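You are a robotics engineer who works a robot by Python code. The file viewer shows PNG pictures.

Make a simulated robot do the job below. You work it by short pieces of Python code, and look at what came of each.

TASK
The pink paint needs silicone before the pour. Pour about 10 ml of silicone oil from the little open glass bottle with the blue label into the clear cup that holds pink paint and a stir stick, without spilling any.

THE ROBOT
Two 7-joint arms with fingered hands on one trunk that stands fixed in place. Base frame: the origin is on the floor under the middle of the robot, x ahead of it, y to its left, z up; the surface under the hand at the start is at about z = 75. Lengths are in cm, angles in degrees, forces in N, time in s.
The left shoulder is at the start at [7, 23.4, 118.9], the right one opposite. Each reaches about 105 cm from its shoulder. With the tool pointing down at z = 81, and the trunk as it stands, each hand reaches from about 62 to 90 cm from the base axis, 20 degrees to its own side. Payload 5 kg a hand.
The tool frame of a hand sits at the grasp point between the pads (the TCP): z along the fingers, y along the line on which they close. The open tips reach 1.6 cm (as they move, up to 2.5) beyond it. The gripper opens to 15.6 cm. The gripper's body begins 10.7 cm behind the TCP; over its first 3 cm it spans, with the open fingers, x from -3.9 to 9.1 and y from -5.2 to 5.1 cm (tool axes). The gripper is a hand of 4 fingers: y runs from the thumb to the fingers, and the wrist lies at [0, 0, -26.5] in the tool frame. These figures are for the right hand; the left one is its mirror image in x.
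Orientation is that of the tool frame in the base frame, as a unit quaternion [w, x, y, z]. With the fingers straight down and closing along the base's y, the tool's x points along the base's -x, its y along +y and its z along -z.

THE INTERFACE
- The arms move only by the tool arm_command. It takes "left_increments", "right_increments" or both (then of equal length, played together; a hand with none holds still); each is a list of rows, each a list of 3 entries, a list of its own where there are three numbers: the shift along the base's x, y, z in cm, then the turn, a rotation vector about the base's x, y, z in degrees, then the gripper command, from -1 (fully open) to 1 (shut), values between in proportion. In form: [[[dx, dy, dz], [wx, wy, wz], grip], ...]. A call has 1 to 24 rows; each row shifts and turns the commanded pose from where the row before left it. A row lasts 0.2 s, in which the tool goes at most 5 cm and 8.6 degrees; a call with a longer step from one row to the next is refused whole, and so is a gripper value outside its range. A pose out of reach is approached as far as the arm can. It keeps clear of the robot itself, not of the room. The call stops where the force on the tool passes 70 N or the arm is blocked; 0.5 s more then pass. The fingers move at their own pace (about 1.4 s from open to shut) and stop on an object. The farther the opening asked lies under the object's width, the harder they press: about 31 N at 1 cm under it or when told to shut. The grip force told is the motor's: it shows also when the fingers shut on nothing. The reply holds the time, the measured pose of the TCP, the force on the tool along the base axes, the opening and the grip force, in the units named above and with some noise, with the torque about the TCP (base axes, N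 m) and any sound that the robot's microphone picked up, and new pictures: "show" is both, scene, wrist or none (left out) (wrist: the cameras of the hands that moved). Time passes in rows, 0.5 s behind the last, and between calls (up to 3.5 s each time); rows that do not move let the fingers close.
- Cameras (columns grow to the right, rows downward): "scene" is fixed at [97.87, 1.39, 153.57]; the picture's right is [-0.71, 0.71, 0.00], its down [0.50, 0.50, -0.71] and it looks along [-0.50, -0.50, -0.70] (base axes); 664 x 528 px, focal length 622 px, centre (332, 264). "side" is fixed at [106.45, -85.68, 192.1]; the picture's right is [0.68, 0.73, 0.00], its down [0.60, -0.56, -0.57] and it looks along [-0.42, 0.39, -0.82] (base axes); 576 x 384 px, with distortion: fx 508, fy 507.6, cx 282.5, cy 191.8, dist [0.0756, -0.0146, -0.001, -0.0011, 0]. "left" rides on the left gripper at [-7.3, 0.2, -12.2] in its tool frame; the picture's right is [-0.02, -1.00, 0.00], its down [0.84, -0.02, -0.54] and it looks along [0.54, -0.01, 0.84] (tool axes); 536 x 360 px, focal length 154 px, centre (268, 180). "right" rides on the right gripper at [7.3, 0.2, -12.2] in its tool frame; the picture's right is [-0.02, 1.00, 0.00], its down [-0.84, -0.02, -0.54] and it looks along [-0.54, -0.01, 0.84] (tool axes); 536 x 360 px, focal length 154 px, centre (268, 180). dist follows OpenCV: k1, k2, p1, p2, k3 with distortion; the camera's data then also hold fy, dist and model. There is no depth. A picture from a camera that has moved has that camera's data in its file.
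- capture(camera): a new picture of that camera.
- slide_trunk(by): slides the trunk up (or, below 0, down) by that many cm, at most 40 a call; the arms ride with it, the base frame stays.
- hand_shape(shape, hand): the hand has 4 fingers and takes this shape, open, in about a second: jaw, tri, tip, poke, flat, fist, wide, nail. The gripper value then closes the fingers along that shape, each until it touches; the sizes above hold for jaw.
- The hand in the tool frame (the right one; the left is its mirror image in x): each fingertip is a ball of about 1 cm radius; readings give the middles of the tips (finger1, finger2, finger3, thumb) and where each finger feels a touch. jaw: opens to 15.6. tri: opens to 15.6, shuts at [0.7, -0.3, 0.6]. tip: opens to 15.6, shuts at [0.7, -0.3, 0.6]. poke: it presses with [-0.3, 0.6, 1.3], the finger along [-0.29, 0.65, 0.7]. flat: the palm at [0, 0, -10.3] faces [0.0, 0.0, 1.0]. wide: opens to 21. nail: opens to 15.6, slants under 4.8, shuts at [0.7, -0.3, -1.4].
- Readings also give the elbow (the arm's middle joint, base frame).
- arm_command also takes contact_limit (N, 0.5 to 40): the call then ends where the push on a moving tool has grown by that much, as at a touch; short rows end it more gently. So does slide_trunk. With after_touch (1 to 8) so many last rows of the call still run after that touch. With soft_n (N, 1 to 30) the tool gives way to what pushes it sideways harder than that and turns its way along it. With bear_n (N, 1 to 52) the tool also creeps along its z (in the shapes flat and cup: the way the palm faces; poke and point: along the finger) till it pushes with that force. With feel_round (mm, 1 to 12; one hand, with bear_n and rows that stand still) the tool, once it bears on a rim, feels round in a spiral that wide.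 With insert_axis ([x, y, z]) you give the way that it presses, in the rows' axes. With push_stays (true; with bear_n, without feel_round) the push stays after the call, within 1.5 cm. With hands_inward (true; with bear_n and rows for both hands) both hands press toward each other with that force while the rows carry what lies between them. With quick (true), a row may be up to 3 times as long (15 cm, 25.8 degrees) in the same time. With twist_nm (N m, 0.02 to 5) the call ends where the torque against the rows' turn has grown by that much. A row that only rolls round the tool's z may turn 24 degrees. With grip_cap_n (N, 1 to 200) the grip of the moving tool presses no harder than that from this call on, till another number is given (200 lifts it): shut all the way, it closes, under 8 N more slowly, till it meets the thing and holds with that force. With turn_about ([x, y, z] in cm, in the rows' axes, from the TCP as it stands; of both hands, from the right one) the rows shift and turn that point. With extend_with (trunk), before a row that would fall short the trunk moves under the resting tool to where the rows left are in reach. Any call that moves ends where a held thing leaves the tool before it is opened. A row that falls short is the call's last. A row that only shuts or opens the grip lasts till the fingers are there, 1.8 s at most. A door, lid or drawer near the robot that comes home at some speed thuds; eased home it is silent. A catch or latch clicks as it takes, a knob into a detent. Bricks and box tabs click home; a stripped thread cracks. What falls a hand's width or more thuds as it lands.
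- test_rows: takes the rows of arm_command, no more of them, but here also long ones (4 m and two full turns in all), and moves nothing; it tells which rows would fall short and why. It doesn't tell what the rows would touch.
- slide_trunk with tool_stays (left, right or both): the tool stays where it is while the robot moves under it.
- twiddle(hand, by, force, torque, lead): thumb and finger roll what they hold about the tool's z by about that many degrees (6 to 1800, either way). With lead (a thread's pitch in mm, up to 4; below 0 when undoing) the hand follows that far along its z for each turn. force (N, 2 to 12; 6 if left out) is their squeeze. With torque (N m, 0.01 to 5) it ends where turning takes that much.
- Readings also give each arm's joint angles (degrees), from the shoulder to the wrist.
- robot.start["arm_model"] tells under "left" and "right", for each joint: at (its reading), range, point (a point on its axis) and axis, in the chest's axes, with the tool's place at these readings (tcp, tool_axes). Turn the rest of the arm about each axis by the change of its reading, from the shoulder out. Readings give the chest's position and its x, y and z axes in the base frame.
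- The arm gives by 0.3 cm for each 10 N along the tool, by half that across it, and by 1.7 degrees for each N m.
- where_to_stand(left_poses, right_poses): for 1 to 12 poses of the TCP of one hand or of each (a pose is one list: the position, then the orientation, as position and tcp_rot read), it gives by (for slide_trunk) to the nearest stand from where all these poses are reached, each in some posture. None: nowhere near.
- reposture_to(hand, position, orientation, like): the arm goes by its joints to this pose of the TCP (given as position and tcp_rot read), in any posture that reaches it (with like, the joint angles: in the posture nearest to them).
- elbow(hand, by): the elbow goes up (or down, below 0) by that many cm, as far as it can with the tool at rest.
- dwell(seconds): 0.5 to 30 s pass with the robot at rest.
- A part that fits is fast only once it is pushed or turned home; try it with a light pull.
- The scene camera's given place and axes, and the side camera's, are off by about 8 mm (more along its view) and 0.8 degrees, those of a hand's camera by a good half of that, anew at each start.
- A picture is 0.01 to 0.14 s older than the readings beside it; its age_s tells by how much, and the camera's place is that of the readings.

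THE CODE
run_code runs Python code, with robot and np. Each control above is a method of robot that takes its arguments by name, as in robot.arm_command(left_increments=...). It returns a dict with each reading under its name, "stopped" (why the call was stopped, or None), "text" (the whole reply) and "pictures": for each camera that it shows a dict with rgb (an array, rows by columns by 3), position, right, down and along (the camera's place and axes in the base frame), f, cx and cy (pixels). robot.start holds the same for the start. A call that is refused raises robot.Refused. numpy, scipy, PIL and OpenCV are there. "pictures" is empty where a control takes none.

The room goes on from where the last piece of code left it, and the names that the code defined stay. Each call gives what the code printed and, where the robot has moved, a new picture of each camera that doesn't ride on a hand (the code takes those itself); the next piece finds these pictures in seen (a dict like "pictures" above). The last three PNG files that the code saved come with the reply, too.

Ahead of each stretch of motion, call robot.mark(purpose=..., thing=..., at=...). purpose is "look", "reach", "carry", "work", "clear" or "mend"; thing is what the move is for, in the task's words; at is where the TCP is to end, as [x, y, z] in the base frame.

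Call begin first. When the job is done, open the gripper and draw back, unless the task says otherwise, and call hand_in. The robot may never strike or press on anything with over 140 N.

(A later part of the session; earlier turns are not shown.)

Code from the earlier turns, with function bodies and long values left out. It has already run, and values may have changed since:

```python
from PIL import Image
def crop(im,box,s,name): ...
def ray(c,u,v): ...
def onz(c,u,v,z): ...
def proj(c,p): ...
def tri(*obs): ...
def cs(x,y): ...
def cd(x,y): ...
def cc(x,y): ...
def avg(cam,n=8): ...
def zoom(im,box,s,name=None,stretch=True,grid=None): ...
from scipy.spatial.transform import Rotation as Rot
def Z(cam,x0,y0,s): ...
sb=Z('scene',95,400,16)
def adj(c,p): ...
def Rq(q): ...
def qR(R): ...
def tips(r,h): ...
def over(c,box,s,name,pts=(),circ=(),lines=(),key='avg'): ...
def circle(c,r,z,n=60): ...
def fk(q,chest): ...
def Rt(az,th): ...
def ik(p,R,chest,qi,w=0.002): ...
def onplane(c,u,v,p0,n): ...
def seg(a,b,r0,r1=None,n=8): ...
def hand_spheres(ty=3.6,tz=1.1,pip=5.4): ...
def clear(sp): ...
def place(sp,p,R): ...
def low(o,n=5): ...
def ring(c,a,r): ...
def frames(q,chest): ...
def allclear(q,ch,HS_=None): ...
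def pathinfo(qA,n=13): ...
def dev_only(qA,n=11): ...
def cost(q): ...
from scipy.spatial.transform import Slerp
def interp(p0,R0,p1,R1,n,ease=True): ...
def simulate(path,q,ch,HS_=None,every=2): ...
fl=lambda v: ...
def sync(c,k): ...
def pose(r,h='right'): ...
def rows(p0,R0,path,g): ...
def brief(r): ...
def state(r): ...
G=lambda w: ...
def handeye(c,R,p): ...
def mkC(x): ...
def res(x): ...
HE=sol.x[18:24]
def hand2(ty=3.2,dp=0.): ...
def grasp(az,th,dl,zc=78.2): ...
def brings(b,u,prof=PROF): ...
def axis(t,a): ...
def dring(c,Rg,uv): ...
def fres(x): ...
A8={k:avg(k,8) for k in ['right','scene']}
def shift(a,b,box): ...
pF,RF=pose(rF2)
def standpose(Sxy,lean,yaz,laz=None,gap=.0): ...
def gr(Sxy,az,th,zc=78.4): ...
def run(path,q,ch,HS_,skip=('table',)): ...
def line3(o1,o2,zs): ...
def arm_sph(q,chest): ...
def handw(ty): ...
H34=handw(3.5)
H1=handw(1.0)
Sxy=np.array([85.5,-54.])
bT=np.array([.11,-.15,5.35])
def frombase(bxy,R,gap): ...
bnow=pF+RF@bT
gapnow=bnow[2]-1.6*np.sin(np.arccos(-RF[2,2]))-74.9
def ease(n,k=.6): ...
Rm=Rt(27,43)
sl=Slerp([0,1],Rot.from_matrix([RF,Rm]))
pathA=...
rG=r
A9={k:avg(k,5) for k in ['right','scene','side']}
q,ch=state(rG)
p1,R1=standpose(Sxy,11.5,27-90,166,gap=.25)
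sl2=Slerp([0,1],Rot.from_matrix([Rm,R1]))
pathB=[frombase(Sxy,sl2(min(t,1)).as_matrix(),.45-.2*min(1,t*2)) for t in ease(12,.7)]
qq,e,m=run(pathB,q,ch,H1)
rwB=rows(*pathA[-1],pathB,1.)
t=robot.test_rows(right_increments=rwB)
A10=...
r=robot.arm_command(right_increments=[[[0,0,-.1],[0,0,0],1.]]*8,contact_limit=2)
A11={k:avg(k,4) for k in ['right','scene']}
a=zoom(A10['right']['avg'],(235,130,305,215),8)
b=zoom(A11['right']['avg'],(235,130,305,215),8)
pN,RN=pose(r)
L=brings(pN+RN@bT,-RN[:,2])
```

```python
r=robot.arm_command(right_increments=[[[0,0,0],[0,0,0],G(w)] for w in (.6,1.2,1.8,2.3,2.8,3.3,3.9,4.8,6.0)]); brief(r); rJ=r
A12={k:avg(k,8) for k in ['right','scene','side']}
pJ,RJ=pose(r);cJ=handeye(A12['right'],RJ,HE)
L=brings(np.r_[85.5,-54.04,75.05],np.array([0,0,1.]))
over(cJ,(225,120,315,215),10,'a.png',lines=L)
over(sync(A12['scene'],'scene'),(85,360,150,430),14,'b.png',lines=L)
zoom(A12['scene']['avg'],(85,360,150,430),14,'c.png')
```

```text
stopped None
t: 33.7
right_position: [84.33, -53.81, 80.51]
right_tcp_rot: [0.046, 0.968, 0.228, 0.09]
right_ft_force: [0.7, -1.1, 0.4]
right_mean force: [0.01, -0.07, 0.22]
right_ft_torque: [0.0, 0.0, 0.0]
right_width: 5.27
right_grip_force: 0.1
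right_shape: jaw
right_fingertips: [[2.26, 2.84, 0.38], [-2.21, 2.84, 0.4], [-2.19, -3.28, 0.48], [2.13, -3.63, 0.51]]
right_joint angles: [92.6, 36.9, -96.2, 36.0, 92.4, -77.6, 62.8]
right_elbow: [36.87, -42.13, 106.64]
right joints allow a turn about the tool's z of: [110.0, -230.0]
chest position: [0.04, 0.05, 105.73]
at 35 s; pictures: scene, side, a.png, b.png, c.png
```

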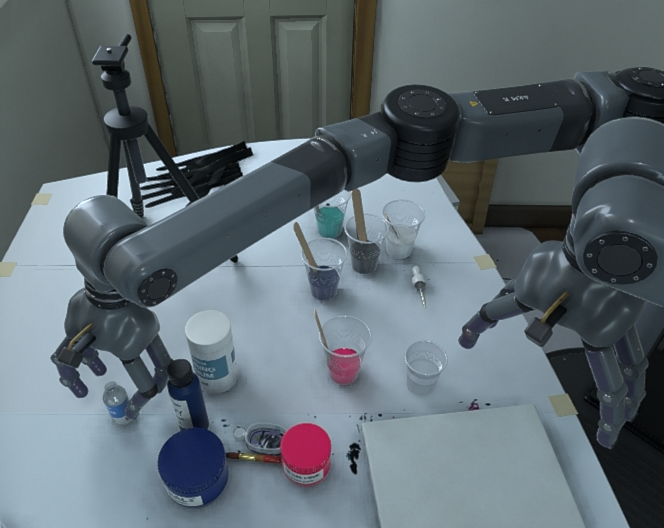

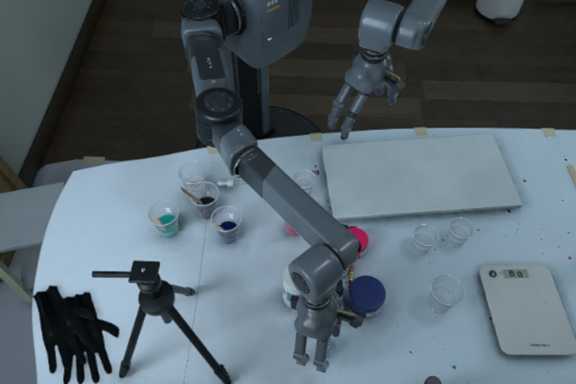

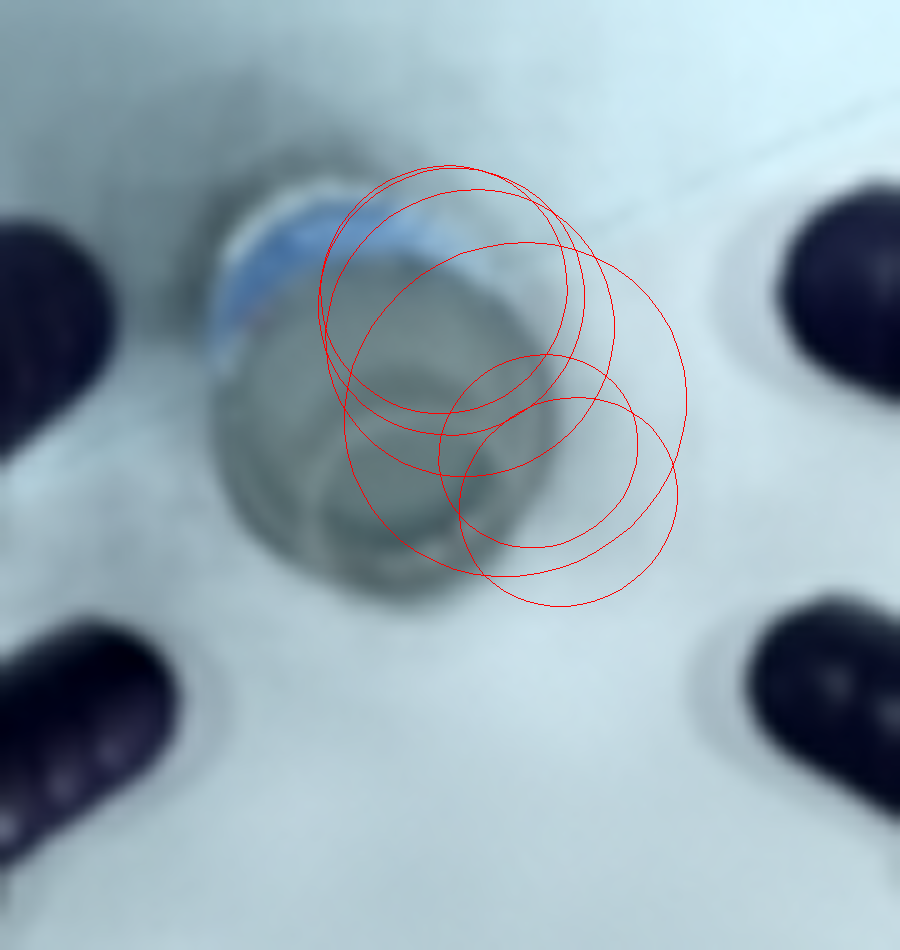

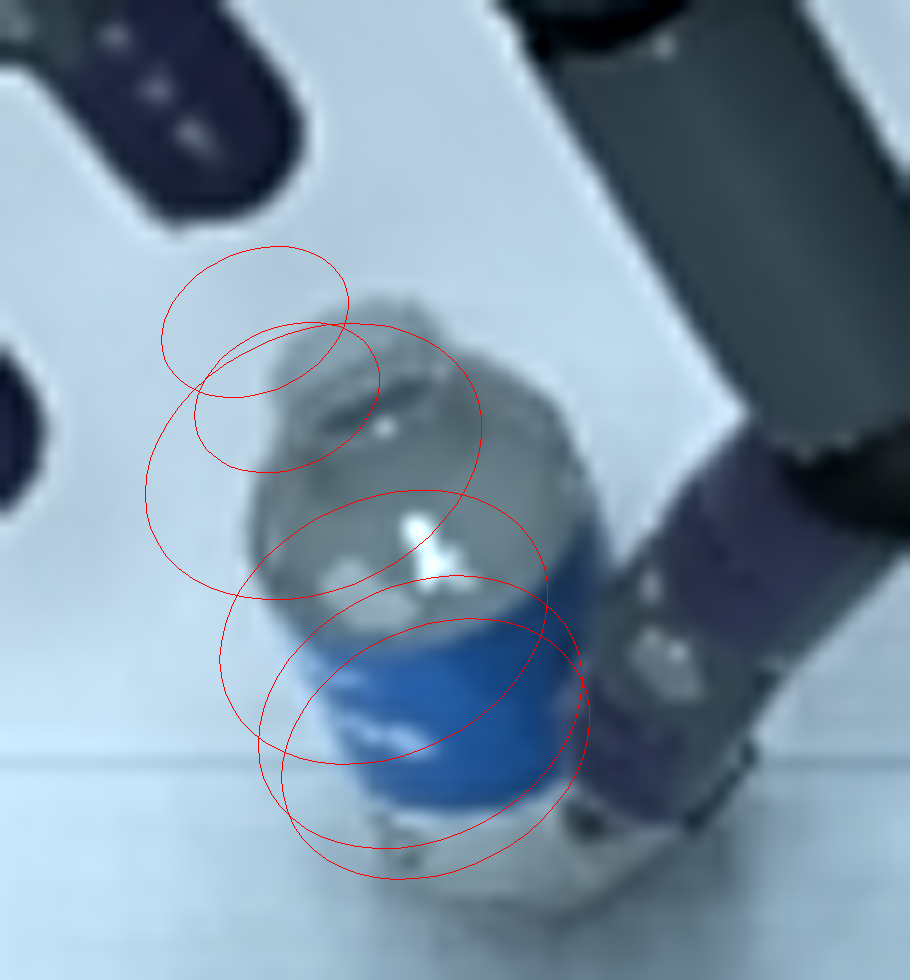

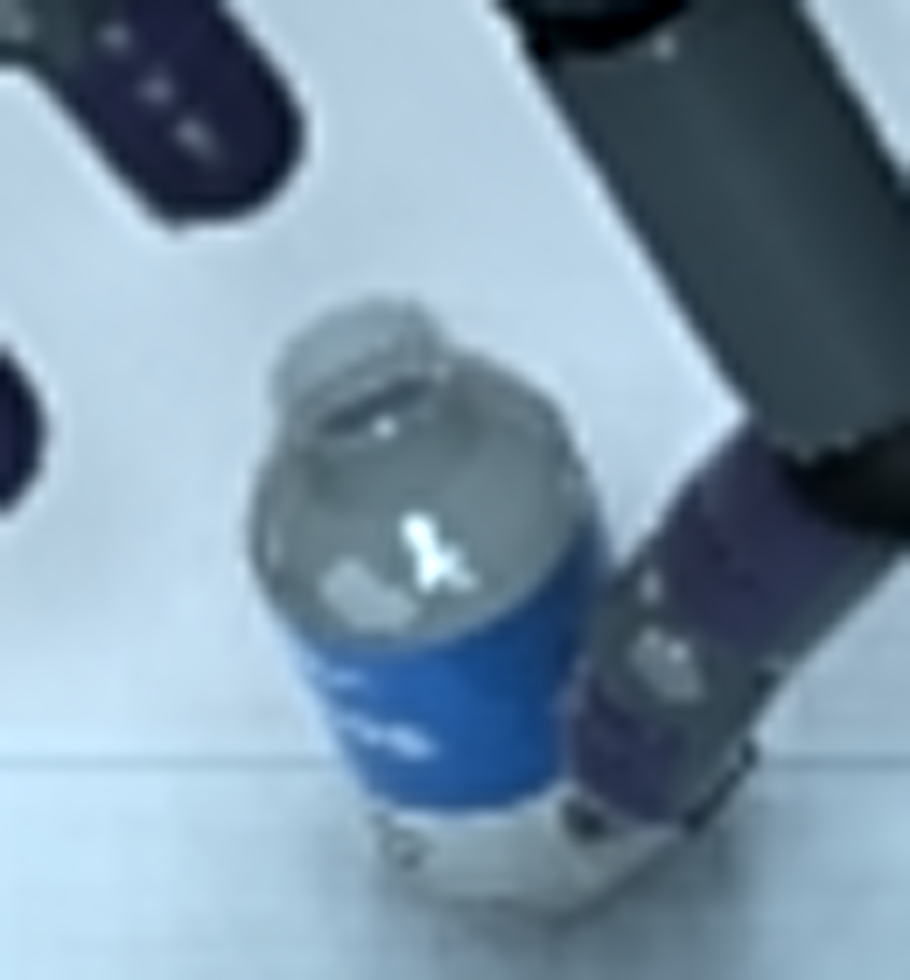

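```python
A12={k:avg(k,8) for k in ['right','scene','side']}
cJ=handeye(A12['right'],RJ,HE);cS=sync(A12['scene'],'scene')
zoom(A12['right']['avg'],(225,120,315,215),10,'a.png')
s7=Z('scene',85,360,14);h7=Z('r',225,120,10)
print(tri((cS,*s7(361,373)[1:]),(cJ,*h7(412,505)[1:])))
print(onz(cS,*s7(361,373)[1:],82.65), 'orig',onz(cS,*sb(297,255)[1:],82.65))
Sb=tri((cS,*s7(361,373)[1:]),(cJ,*h7(412,505)[1:]))[0][:2]
L=brings(np.r_[Sb,75.0],np.array([0,0,1.]))
over(cJ,(225,120,315,215),10,'b.png',lines=L)
over(cS,(85,360,150,430),14,'c.png',lines=L)
```

```text
(array([ 85.04, -52.89,  82.64]), [0.03, 0.03])
[ 85.06571064 -52.8682945   82.65      ] orig [ 87.21857756 -48.59393676  82.65      ]
at 35 s; pictures: a.png, b.png, c.png
```

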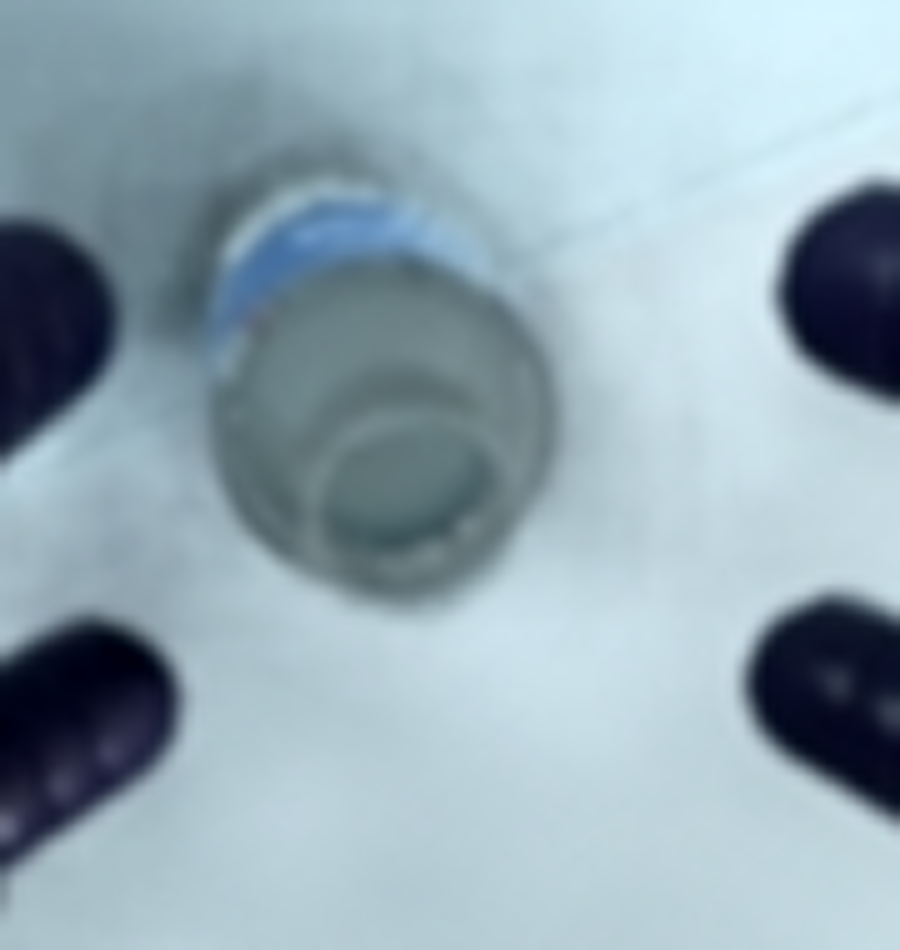

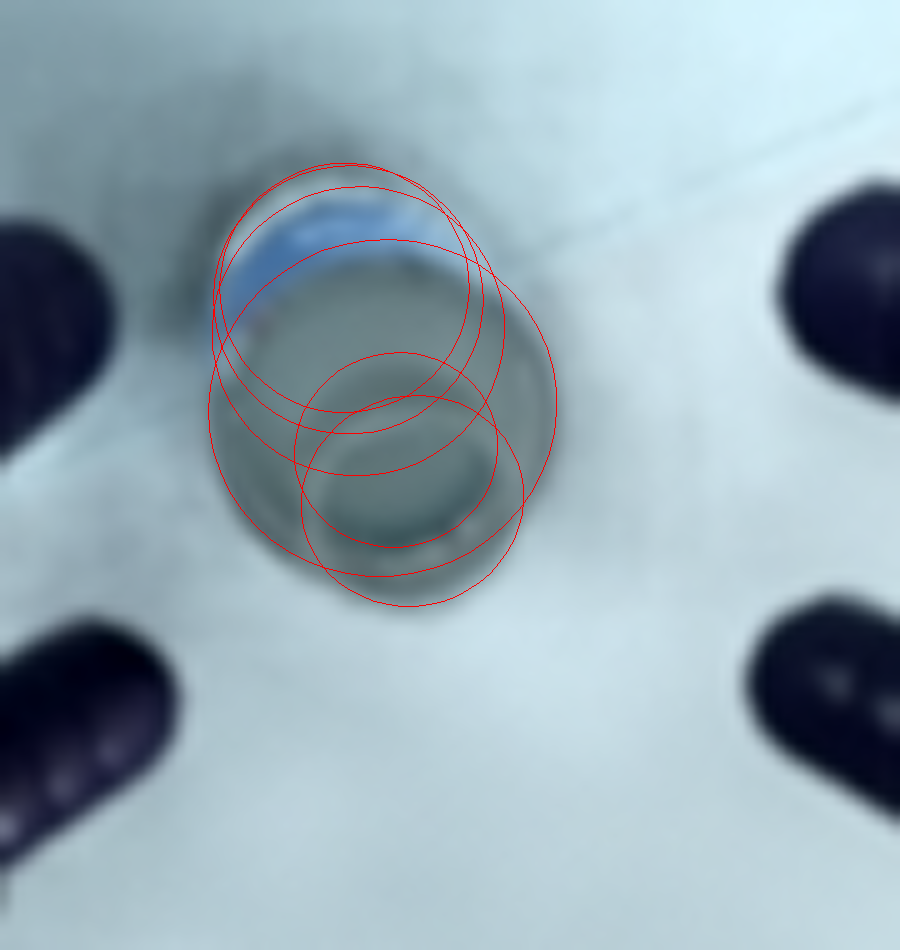

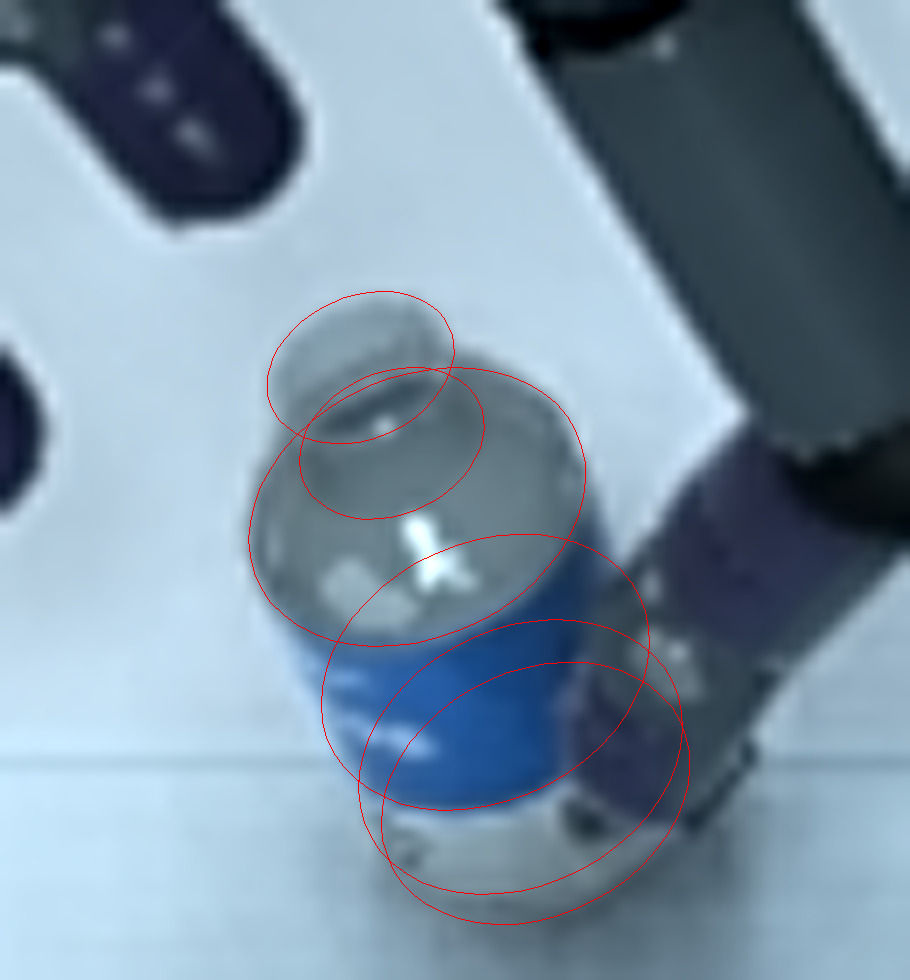

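```python
Sb=np.array([84.98,-52.93]);TZ=75.0
q,ch=state(rJ)
H4=handw(4.0)
def bottle_clear(p,R,Hs):
    sp=place(Hs,p,R); o=99
    for r_,z in [(1.65,81.),(.92,82.7)]:
        dr=np.hypot(*(sp[:,:2]-Sb).T)-r_;dz=sp[:,2]-z
        o=min(o,(np.where((dr<0)&(dz<0),np.maximum(dr,dz),np.hypot(dr.clip(0),dz.clip(0)))-sp[:,3]).min())
    return round(float(o),2)
for dz in (0,4):
 for th in (12,14):
  for az in (27,30,33):
    p2,R2=gr(Sb,az,th,78.3)
    pm,Rm2=gr(Sb,az+2,45,79.6)
    path=interp(pJ,RJ,pm,Rm2,5,False)+interp(pm,Rm2,p2,R2,5,False)
    q2,e2,m2=run(path,q,ch+[0,0,dz],H4,skip=())
    print(dz,th,az,q2.round(0),e2,low(m2,7),min(bottle_clear(p,R,H4) for p,R in path))
```

```text
0 12 27 [ 53.  65. -56.  60. 157. -36.   4.] 0.0 {'table': 0.1, 'dark': 0.7, 'blackstick': 1.0, 'white': 1.0, 'darkcap': 1.2, 'leg1': 1.9, 'greenstick': 2.1} 1.2
0 12 30 [ 54.  63. -56.  55. 157. -41.   3.] 0.0 {'table': 0.1, 'dark': 0.7, 'blackstick': 0.8, 'white': 1.2, 'darkcap': 1.2, 'greenstick': 1.7, 'leg1': 1.9} 1.21
0 12 33 [ 56.  61. -56.  50. 155. -47.   2.] 0.0 {'table': 0.1, 'blackstick': 0.2, 'dark': 0.8, 'leg1': 1.3, 'darkcap': 1.3, 'white': 1.3, 'greenstick': 1.6} 1.21
0 14 27 [ 55.  66. -58.  61. 155. -35.   7.] 0.0 {'table': 0.2, 'dark': 0.7, 'white': 1.0, 'darkcap': 1.2, 'blackstick': 1.5, 'leg1': 2.0, 'bluestick': 2.4} 1.2
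0 14 30 [ 56.  64. -58.  56. 154. -41.   6.] 0.0 {'table': 0.2, 'dark': 0.7, 'white': 1.2, 'darkcap': 1.2, 'blackstick': 1.3, 'leg1': 2.0, 'greenstick': 2.3} 1.21
0 14 33 [ 58.  62. -57.  51. 153. -46.   4.] 0.0 {'table': 0.2, 'blackstick': 0.8, 'dark': 0.8, 'darkcap': 1.3, 'white': 1.3, 'leg1': 1.9, 'greenstick': 2.1} 1.21
4 12 27 [ 49.  61. -51.  55. 157. -38.  -1.] 0.0 {'table': 0.1, 'dark': 0.7, 'white': 1.0, 'darkcap': 1.2, 'blackstick': 1.4, 'leg1': 1.9, 'bluestick': 2.4} 1.2
4 12 30 [ 51.  59. -52.  50. 156. -44.  -1.] 0.0 {'table': 0.1, 'dark': 0.7, 'white': 1.2, 'darkcap': 1.2, 'blackstick': 1.3, 'leg1': 1.8, 'bluestick': 2.7} 1.21
4 12 33 [ 54.  56. -52.  44. 154. -50.  -2.] 0.0 {'table': 0.1, 'dark': 0.8, 'blackstick': 1.0, 'leg1': 1.3, 'darkcap': 1.3, 'white': 1.3, 'bluestick': 2.7} 1.21
4 14 27 [ 50.  62. -54.  56. 155. -37.   3.] 0.0 {'table': 0.2, 'dark': 0.7, 'white': 1.0, 'darkcap': 1.2, 'leg1': 2.0, 'blackstick': 2.0, 'bluestick': 2.6} 1.2
4 14 30 [ 52.  60. -54.  51. 154. -43.   1.] 0.0 {'table': 0.2, 'dark': 0.7, 'white': 1.2, 'darkcap': 1.2, 'blackstick': 1.9, 'leg1': 2.0, 'bluestick': 3.0} 1.21
4 14 33 [ 55.  57. -54.  45. 153. -49.   0.] 0.0 {'table': 0.2, 'dark': 0.8, 'darkcap': 1.3, 'white': 1.3, 'blackstick': 1.6, 'leg1': 1.8, 'bluestick': 3.0} 1.21
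at 35 s; pictures: none, as the robot has not moved
```

```python
p2,R2=gr(Sb,30,13,78.3)
p3,R3=gr(Sb,31,22,79.1)
pm,Rm2=gr(Sb,36,50,79.9); pm=pm+.4*Rm2[:,1]
from scipy.interpolate import CubicSpline
from scipy.spatial.transform import RotationSpline
def spline(keys,n,k=.6,ts=None):
    Ps=np.array([p for p,_ in keys]);Rs=Rot.from_matrix([R for _,R in keys])
    if ts is None:
        d=[np.linalg.norm(Ps[i+1]-Ps[i])/5+np.degrees((Rs[i+1]*Rs[i].inv()).magnitude())/8.6 for i in range(len(keys)-1)]
        ts=np.r_[0,np.cumsum(d)]/sum(d)
    cs_=CubicSpline(ts,Ps,bc_type='natural');rs_=RotationSpline(ts,Rs)
    return [(cs_(min(t,1)),rs_(min(t,1)).as_matrix()) for t in ease(n,k)]
path=spline([(pJ,RJ),(pm,Rm2),(p3,R3)],13)
qq=q.copy()
for p,R in path:
    qq,e=ik(p,R,ch,qq); print(qq.round(0),round(e,2),low(allclear(qq,ch,H4),4),bottle_clear(p,R,H4))
rw=rows(pJ,RJ,path,G(6.0))
t=robot.test_rows(right_increments=rw);print(t['text'])
```

```text
[ 92.  39. -95.  39.  93. -76.  62.] 0.0 {'dark': 1.2, 'darkcap': 1.7, 'white': 3.1, 'table': 3.1} 1.07
[ 92.  42. -94.  42.  95. -74.  61.] 0.0 {'dark': 1.1, 'darkcap': 1.6, 'white': 2.9, 'table': 3.0} 1.13
[ 91.  45. -92.  44.  97. -72.  59.] 0.0 {'dark': 1.1, 'darkcap': 1.6, 'white': 2.7, 'table': 3.0} 1.2
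[ 90.  47. -89.  46. 101. -70.  55.] 0.0 {'dark': 1.1, 'darkcap': 1.6, 'white': 2.5, 'table': 2.9} 1.26
[ 88.  50. -86.  47. 105. -67.  50.] 0.0 {'dark': 1.2, 'darkcap': 1.7, 'white': 2.4, 'table': 2.8} 1.3
[ 86.  52. -83.  47. 109. -65.  45.] 0.0 {'dark': 1.4, 'darkcap': 1.9, 'white': 2.3, 'table': 2.7} 1.33
[ 83.  55. -80.  49. 114. -62.  40.] 0.0 {'dark': 1.7, 'white': 2.1, 'darkcap': 2.2, 'table': 2.4} 1.31
[ 80.  58. -78.  52. 119. -57.  37.] 0.0 {'dark': 1.8, 'white': 1.9, 'table': 2.1, 'darkcap': 2.3} 1.28
[ 76.  61. -75.  55. 124. -52.  34.] 0.0 {'white': 1.7, 'table': 1.8, 'dark': 1.9, 'darkcap': 2.4} 1.29
[ 73.  63. -73.  58. 129. -47.  30.] 0.0 {'table': 1.5, 'white': 1.6, 'dark': 2.0, 'darkcap': 2.5} 1.31
[ 69.  64. -70.  59. 135. -44.  26.] 0.0 {'table': 1.3, 'white': 1.4, 'dark': 2.0, 'darkcap': 2.5} 1.35
[ 66.  65. -68.  60. 139. -42.  22.] 0.0 {'table': 1.2, 'white': 1.3, 'dark': 2.0, 'darkcap': 2.5} 1.39
[ 64.  65. -66.  60. 143. -41.  19.] 0.0 {'table': 1.0, 'white': 1.2, 'dark': 2.0, 'leg1': 2.5} 1.42
every row is in reach
right fingertips at the last pose, as now bent (base frame): [[87.8, -55.9, 81.2], [86.4, -56.8, 77.1], [82.4, -50.1, 77.1], [83.8, -49.1, 81.1]]
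at 35 s; pictures: scene, side
```

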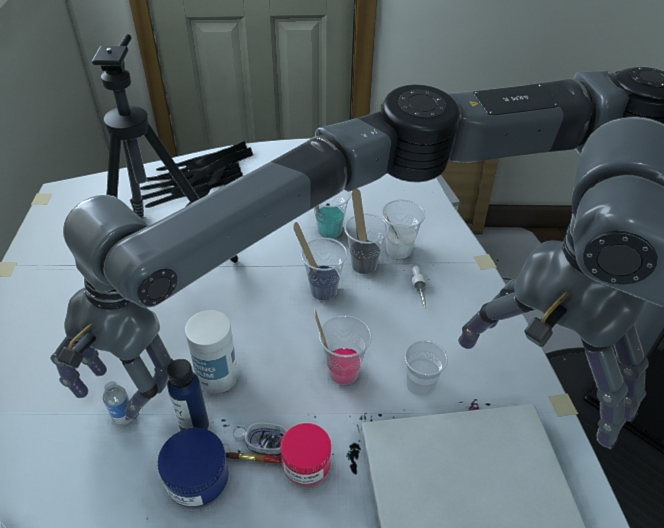

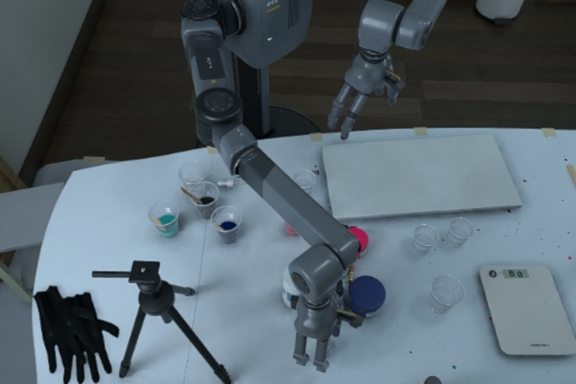

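```python
robot.mark(purpose='mend',thing='little glass bottle with the blue label',at=fl(p2.round(1)))
r=robot.arm_command(right_increments=rw); brief(r); rK=r
A13={k:avg(k,6) for k in ['right','scene','side']}
pK,RK=pose(r);cK=handeye(A13['right'],RK,HE);print(p3)
L=brings(np.r_[Sb,75.0],np.array([0,0,1.]))
over(cK,(215,125,325,235),9,'a.png',lines=L)
qn,chn=state(r);print(low(allclear(qn,chn,H4),8))
sp=arm_sph(qn,chn)
over(sync(A13['scene'],'scene'),(40,60,480,460),3,'b.png',[(s_[:3],s_[3]) for s_ in sp[:40:2]],lines=L)
zoom(A13['side']['avg'],(100,100,400,384),4,'c.png')
```

```text
stopped None
t: 37.7
right_position: [84.71, -53.43, 79.44]
right_tcp_rot: [-0.15, 0.801, 0.221, 0.536]
right_ft_force: [0.7, -0.4, -0.3]
right_ft_torque: [0.03, -0.02, -0.02]
right_width: 5.92
right_grip_force: 0.0
right_shape: jaw
right_fingertips: [[2.12, 3.91, 0.66], [-2.24, 3.89, 0.58], [-2.2, -3.83, 0.55], [2.18, -4.07, 0.71]]
right_joint angles: [63.9, 65.3, -65.2, 59.7, 141.3, -41.1, 19.8]
right_elbow: [23.23, -54.2, 99.39]
right joints allow a turn about the tool's z of: [160.0, -200.0]
chest position: [0.01, -0.03, 105.85]
[ 84.58262416 -53.16876749  79.2873033 ]
{'table': 1.3, 'white': 1.4, 'dark': 2.3, 'leg1': 2.4, 'darkcap': 2.8, 'blackstick': 3.7, 'bluestick': 4.3, 'greenstick': 4.8}
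at 38 s; pictures: scene, side, a.png, b.png, c.png
```

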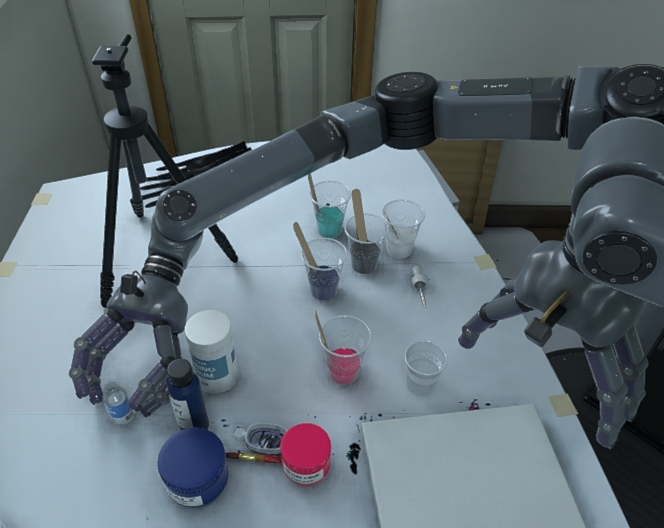

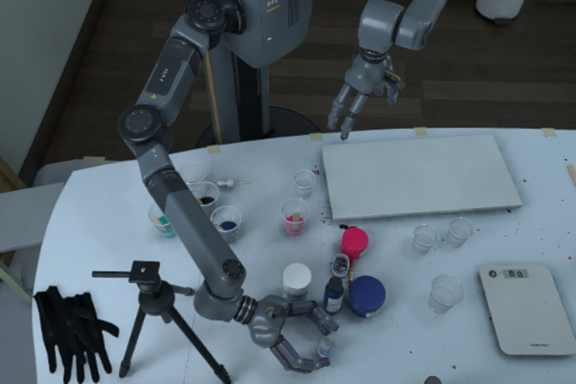

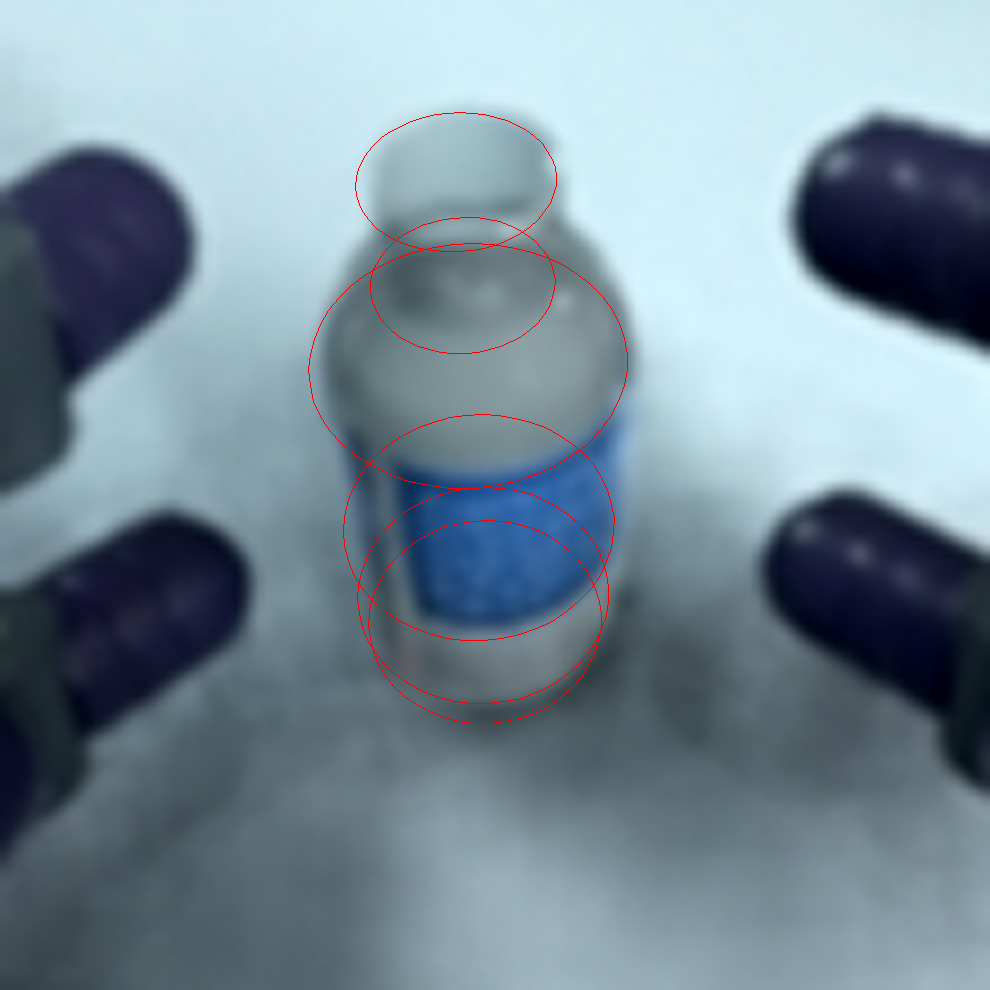

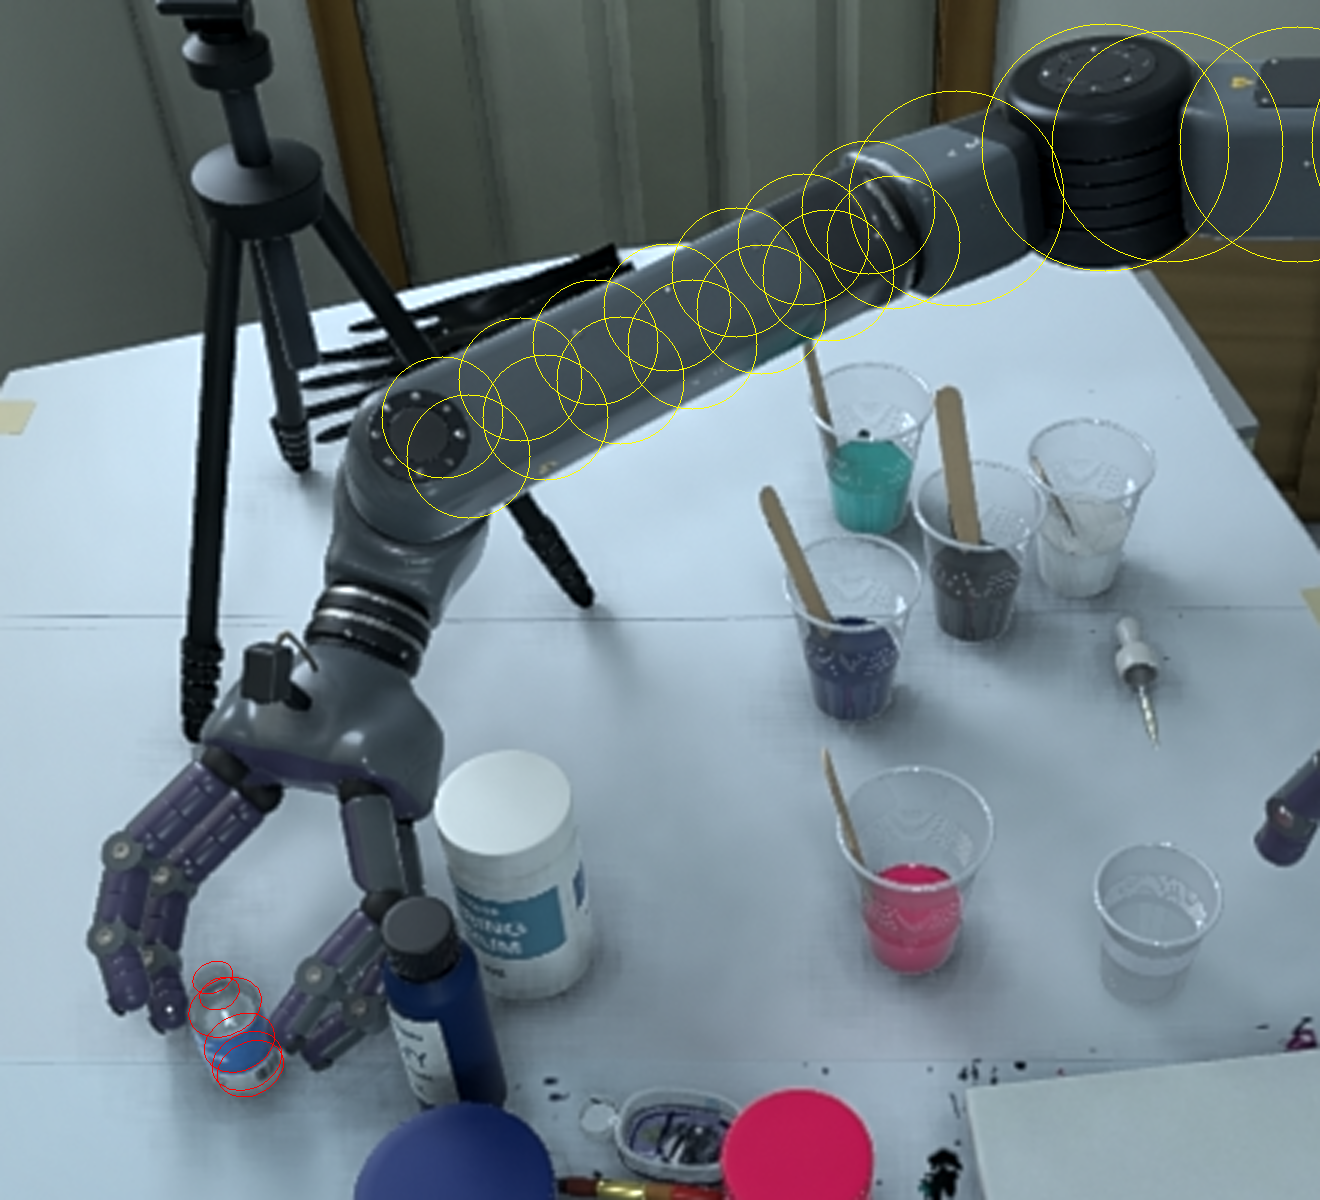

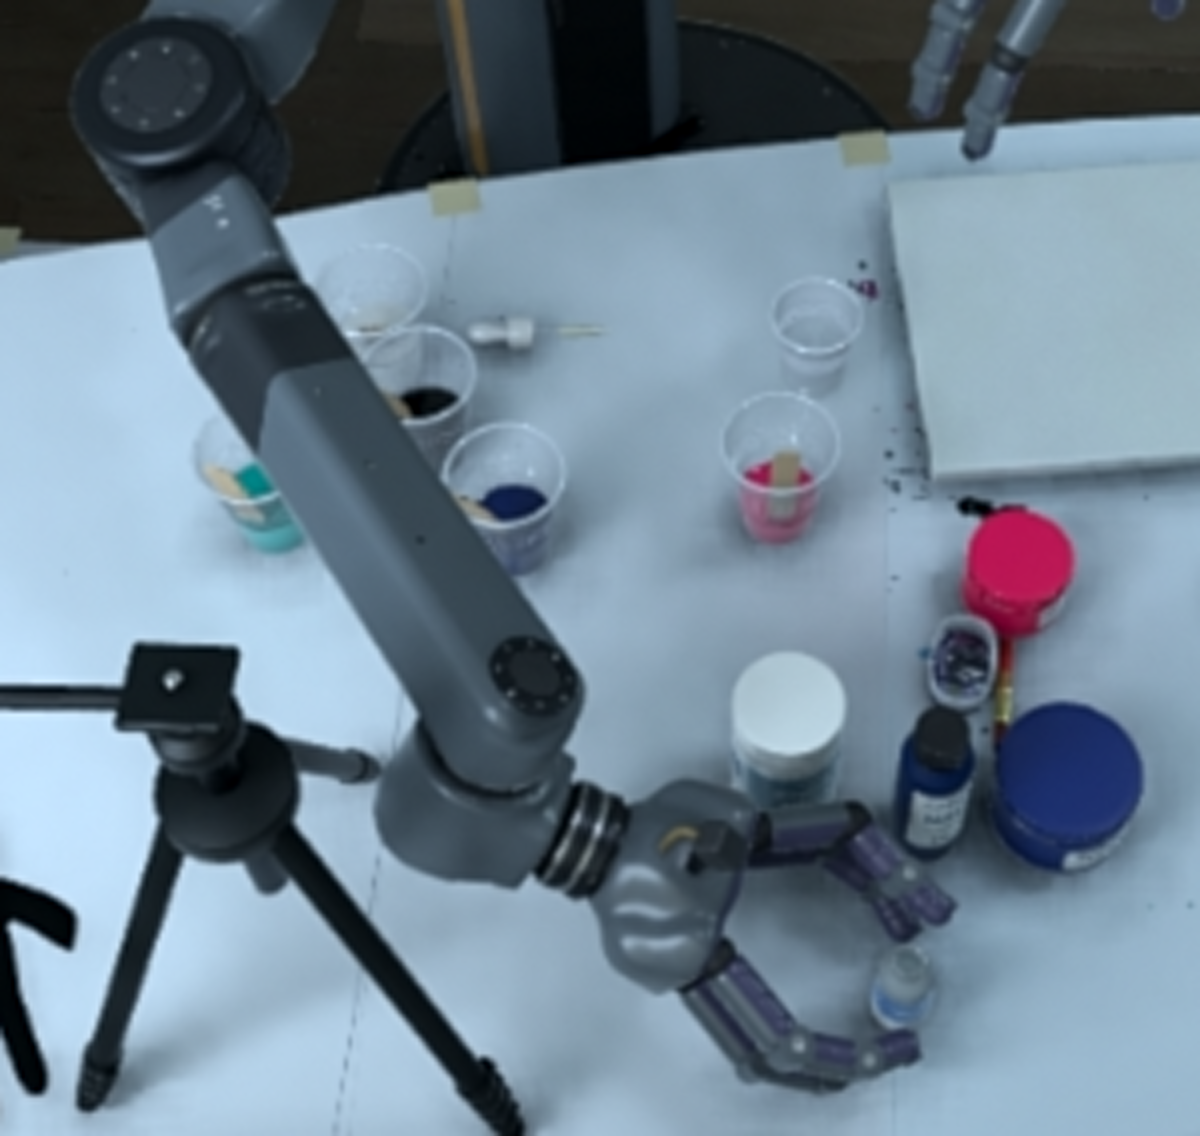

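```python
p2,R2=gr(Sb,30,13,78.33); p2=p2+.15*R2[:,1]
path=interp(pK,RK,p2,R2,5)
qq=simulate(path,qn,chn,H34,1)
rw=rows(pK,RK,path,G(4.8))
r=robot.arm_command(right_increments=rw,contact_limit=4); brief(r); rL=r
A14={k:avg(k,6) for k in ['right','scene','side']}
pL,RL=pose(r);cL=handeye(A14['right'],RL,HE);print(p2)
L=brings(np.r_[Sb,75.1],np.array([0,0,1.]))
over(cL,(215,115,325,225),9,'a.png',lines=L)
qn,chn=state(r);print(low(allclear(qn,chn,H34),8))
over(sync(A14['scene'],'scene'),(60,280,240,450),6,'b.png',lines=L)
over(sync(A14['side'],'side'),(270,290,385,384),9,'c.png',lines=L)
```

```text
0 [ 63.  65. -64.  59. 143. -41.  17.] 0.0 [ 23. -54.  99.] {'table': 1.0, 'white': 1.6, 'leg1': 2.3, 'dark': 2.5}
1 [ 61.  65. -62.  58. 146. -41.  14.] 0.0 [ 23. -54.  99.] {'table': 0.8, 'white': 1.5, 'leg1': 2.2, 'dark': 2.5}
2 [ 58.  64. -59.  57. 150. -41.  10.] 0.0 [ 23. -54.  98.] {'table': 0.5, 'white': 1.5, 'blackstick': 2.0, 'leg1': 2.0}
3 [ 56.  64. -57.  56. 153. -41.   7.] 0.0 [ 23. -54.  97.] {'table': 0.3, 'blackstick': 1.4, 'white': 1.5, 'leg1': 2.0}
4 [ 55.  63. -56.  55. 155. -41.   4.] 0.0 [ 23. -53.  97.] {'table': 0.2, 'blackstick': 1.0, 'white': 1.4, 'greenstick': 1.9}
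stopped None
t: 39.2
right_position: [84.64, -53.2, 78.35]
right_tcp_rot: [-0.161, 0.754, 0.203, 0.604]
right_ft_force: [0.3, 0.3, -0.5]
right_ft_torque: [0.03, -0.05, 0.0]
right_width: 4.77
right_grip_force: 0.0
right_shape: jaw
right_fingertips: [[2.27, 3.32, 0.58], [-2.22, 3.29, 0.53], [-2.17, -3.47, 0.63], [2.28, -3.38, 0.68]]
right_joint angles: [50.7, 62.5, -49.4, 56.4, 150.7, -41.5, 5.6]
right_elbow: [22.55, -53.43, 95.93]
right joints allow a turn about the tool's z of: [170.0, -190.0]
chest position: [0.04, -0.04, 105.87]
[ 84.63308539 -53.30349633  78.44247553]
{'table': 0.2, 'blackstick': 0.3, 'white': 1.4, 'greenstick': 1.5, 'leg1': 1.9, 'bluestick': 2.3, 'dark': 2.5, 'darkcap': 3.0}
at 39 s; pictures: scene, side, a.png, b.png, c.png
```

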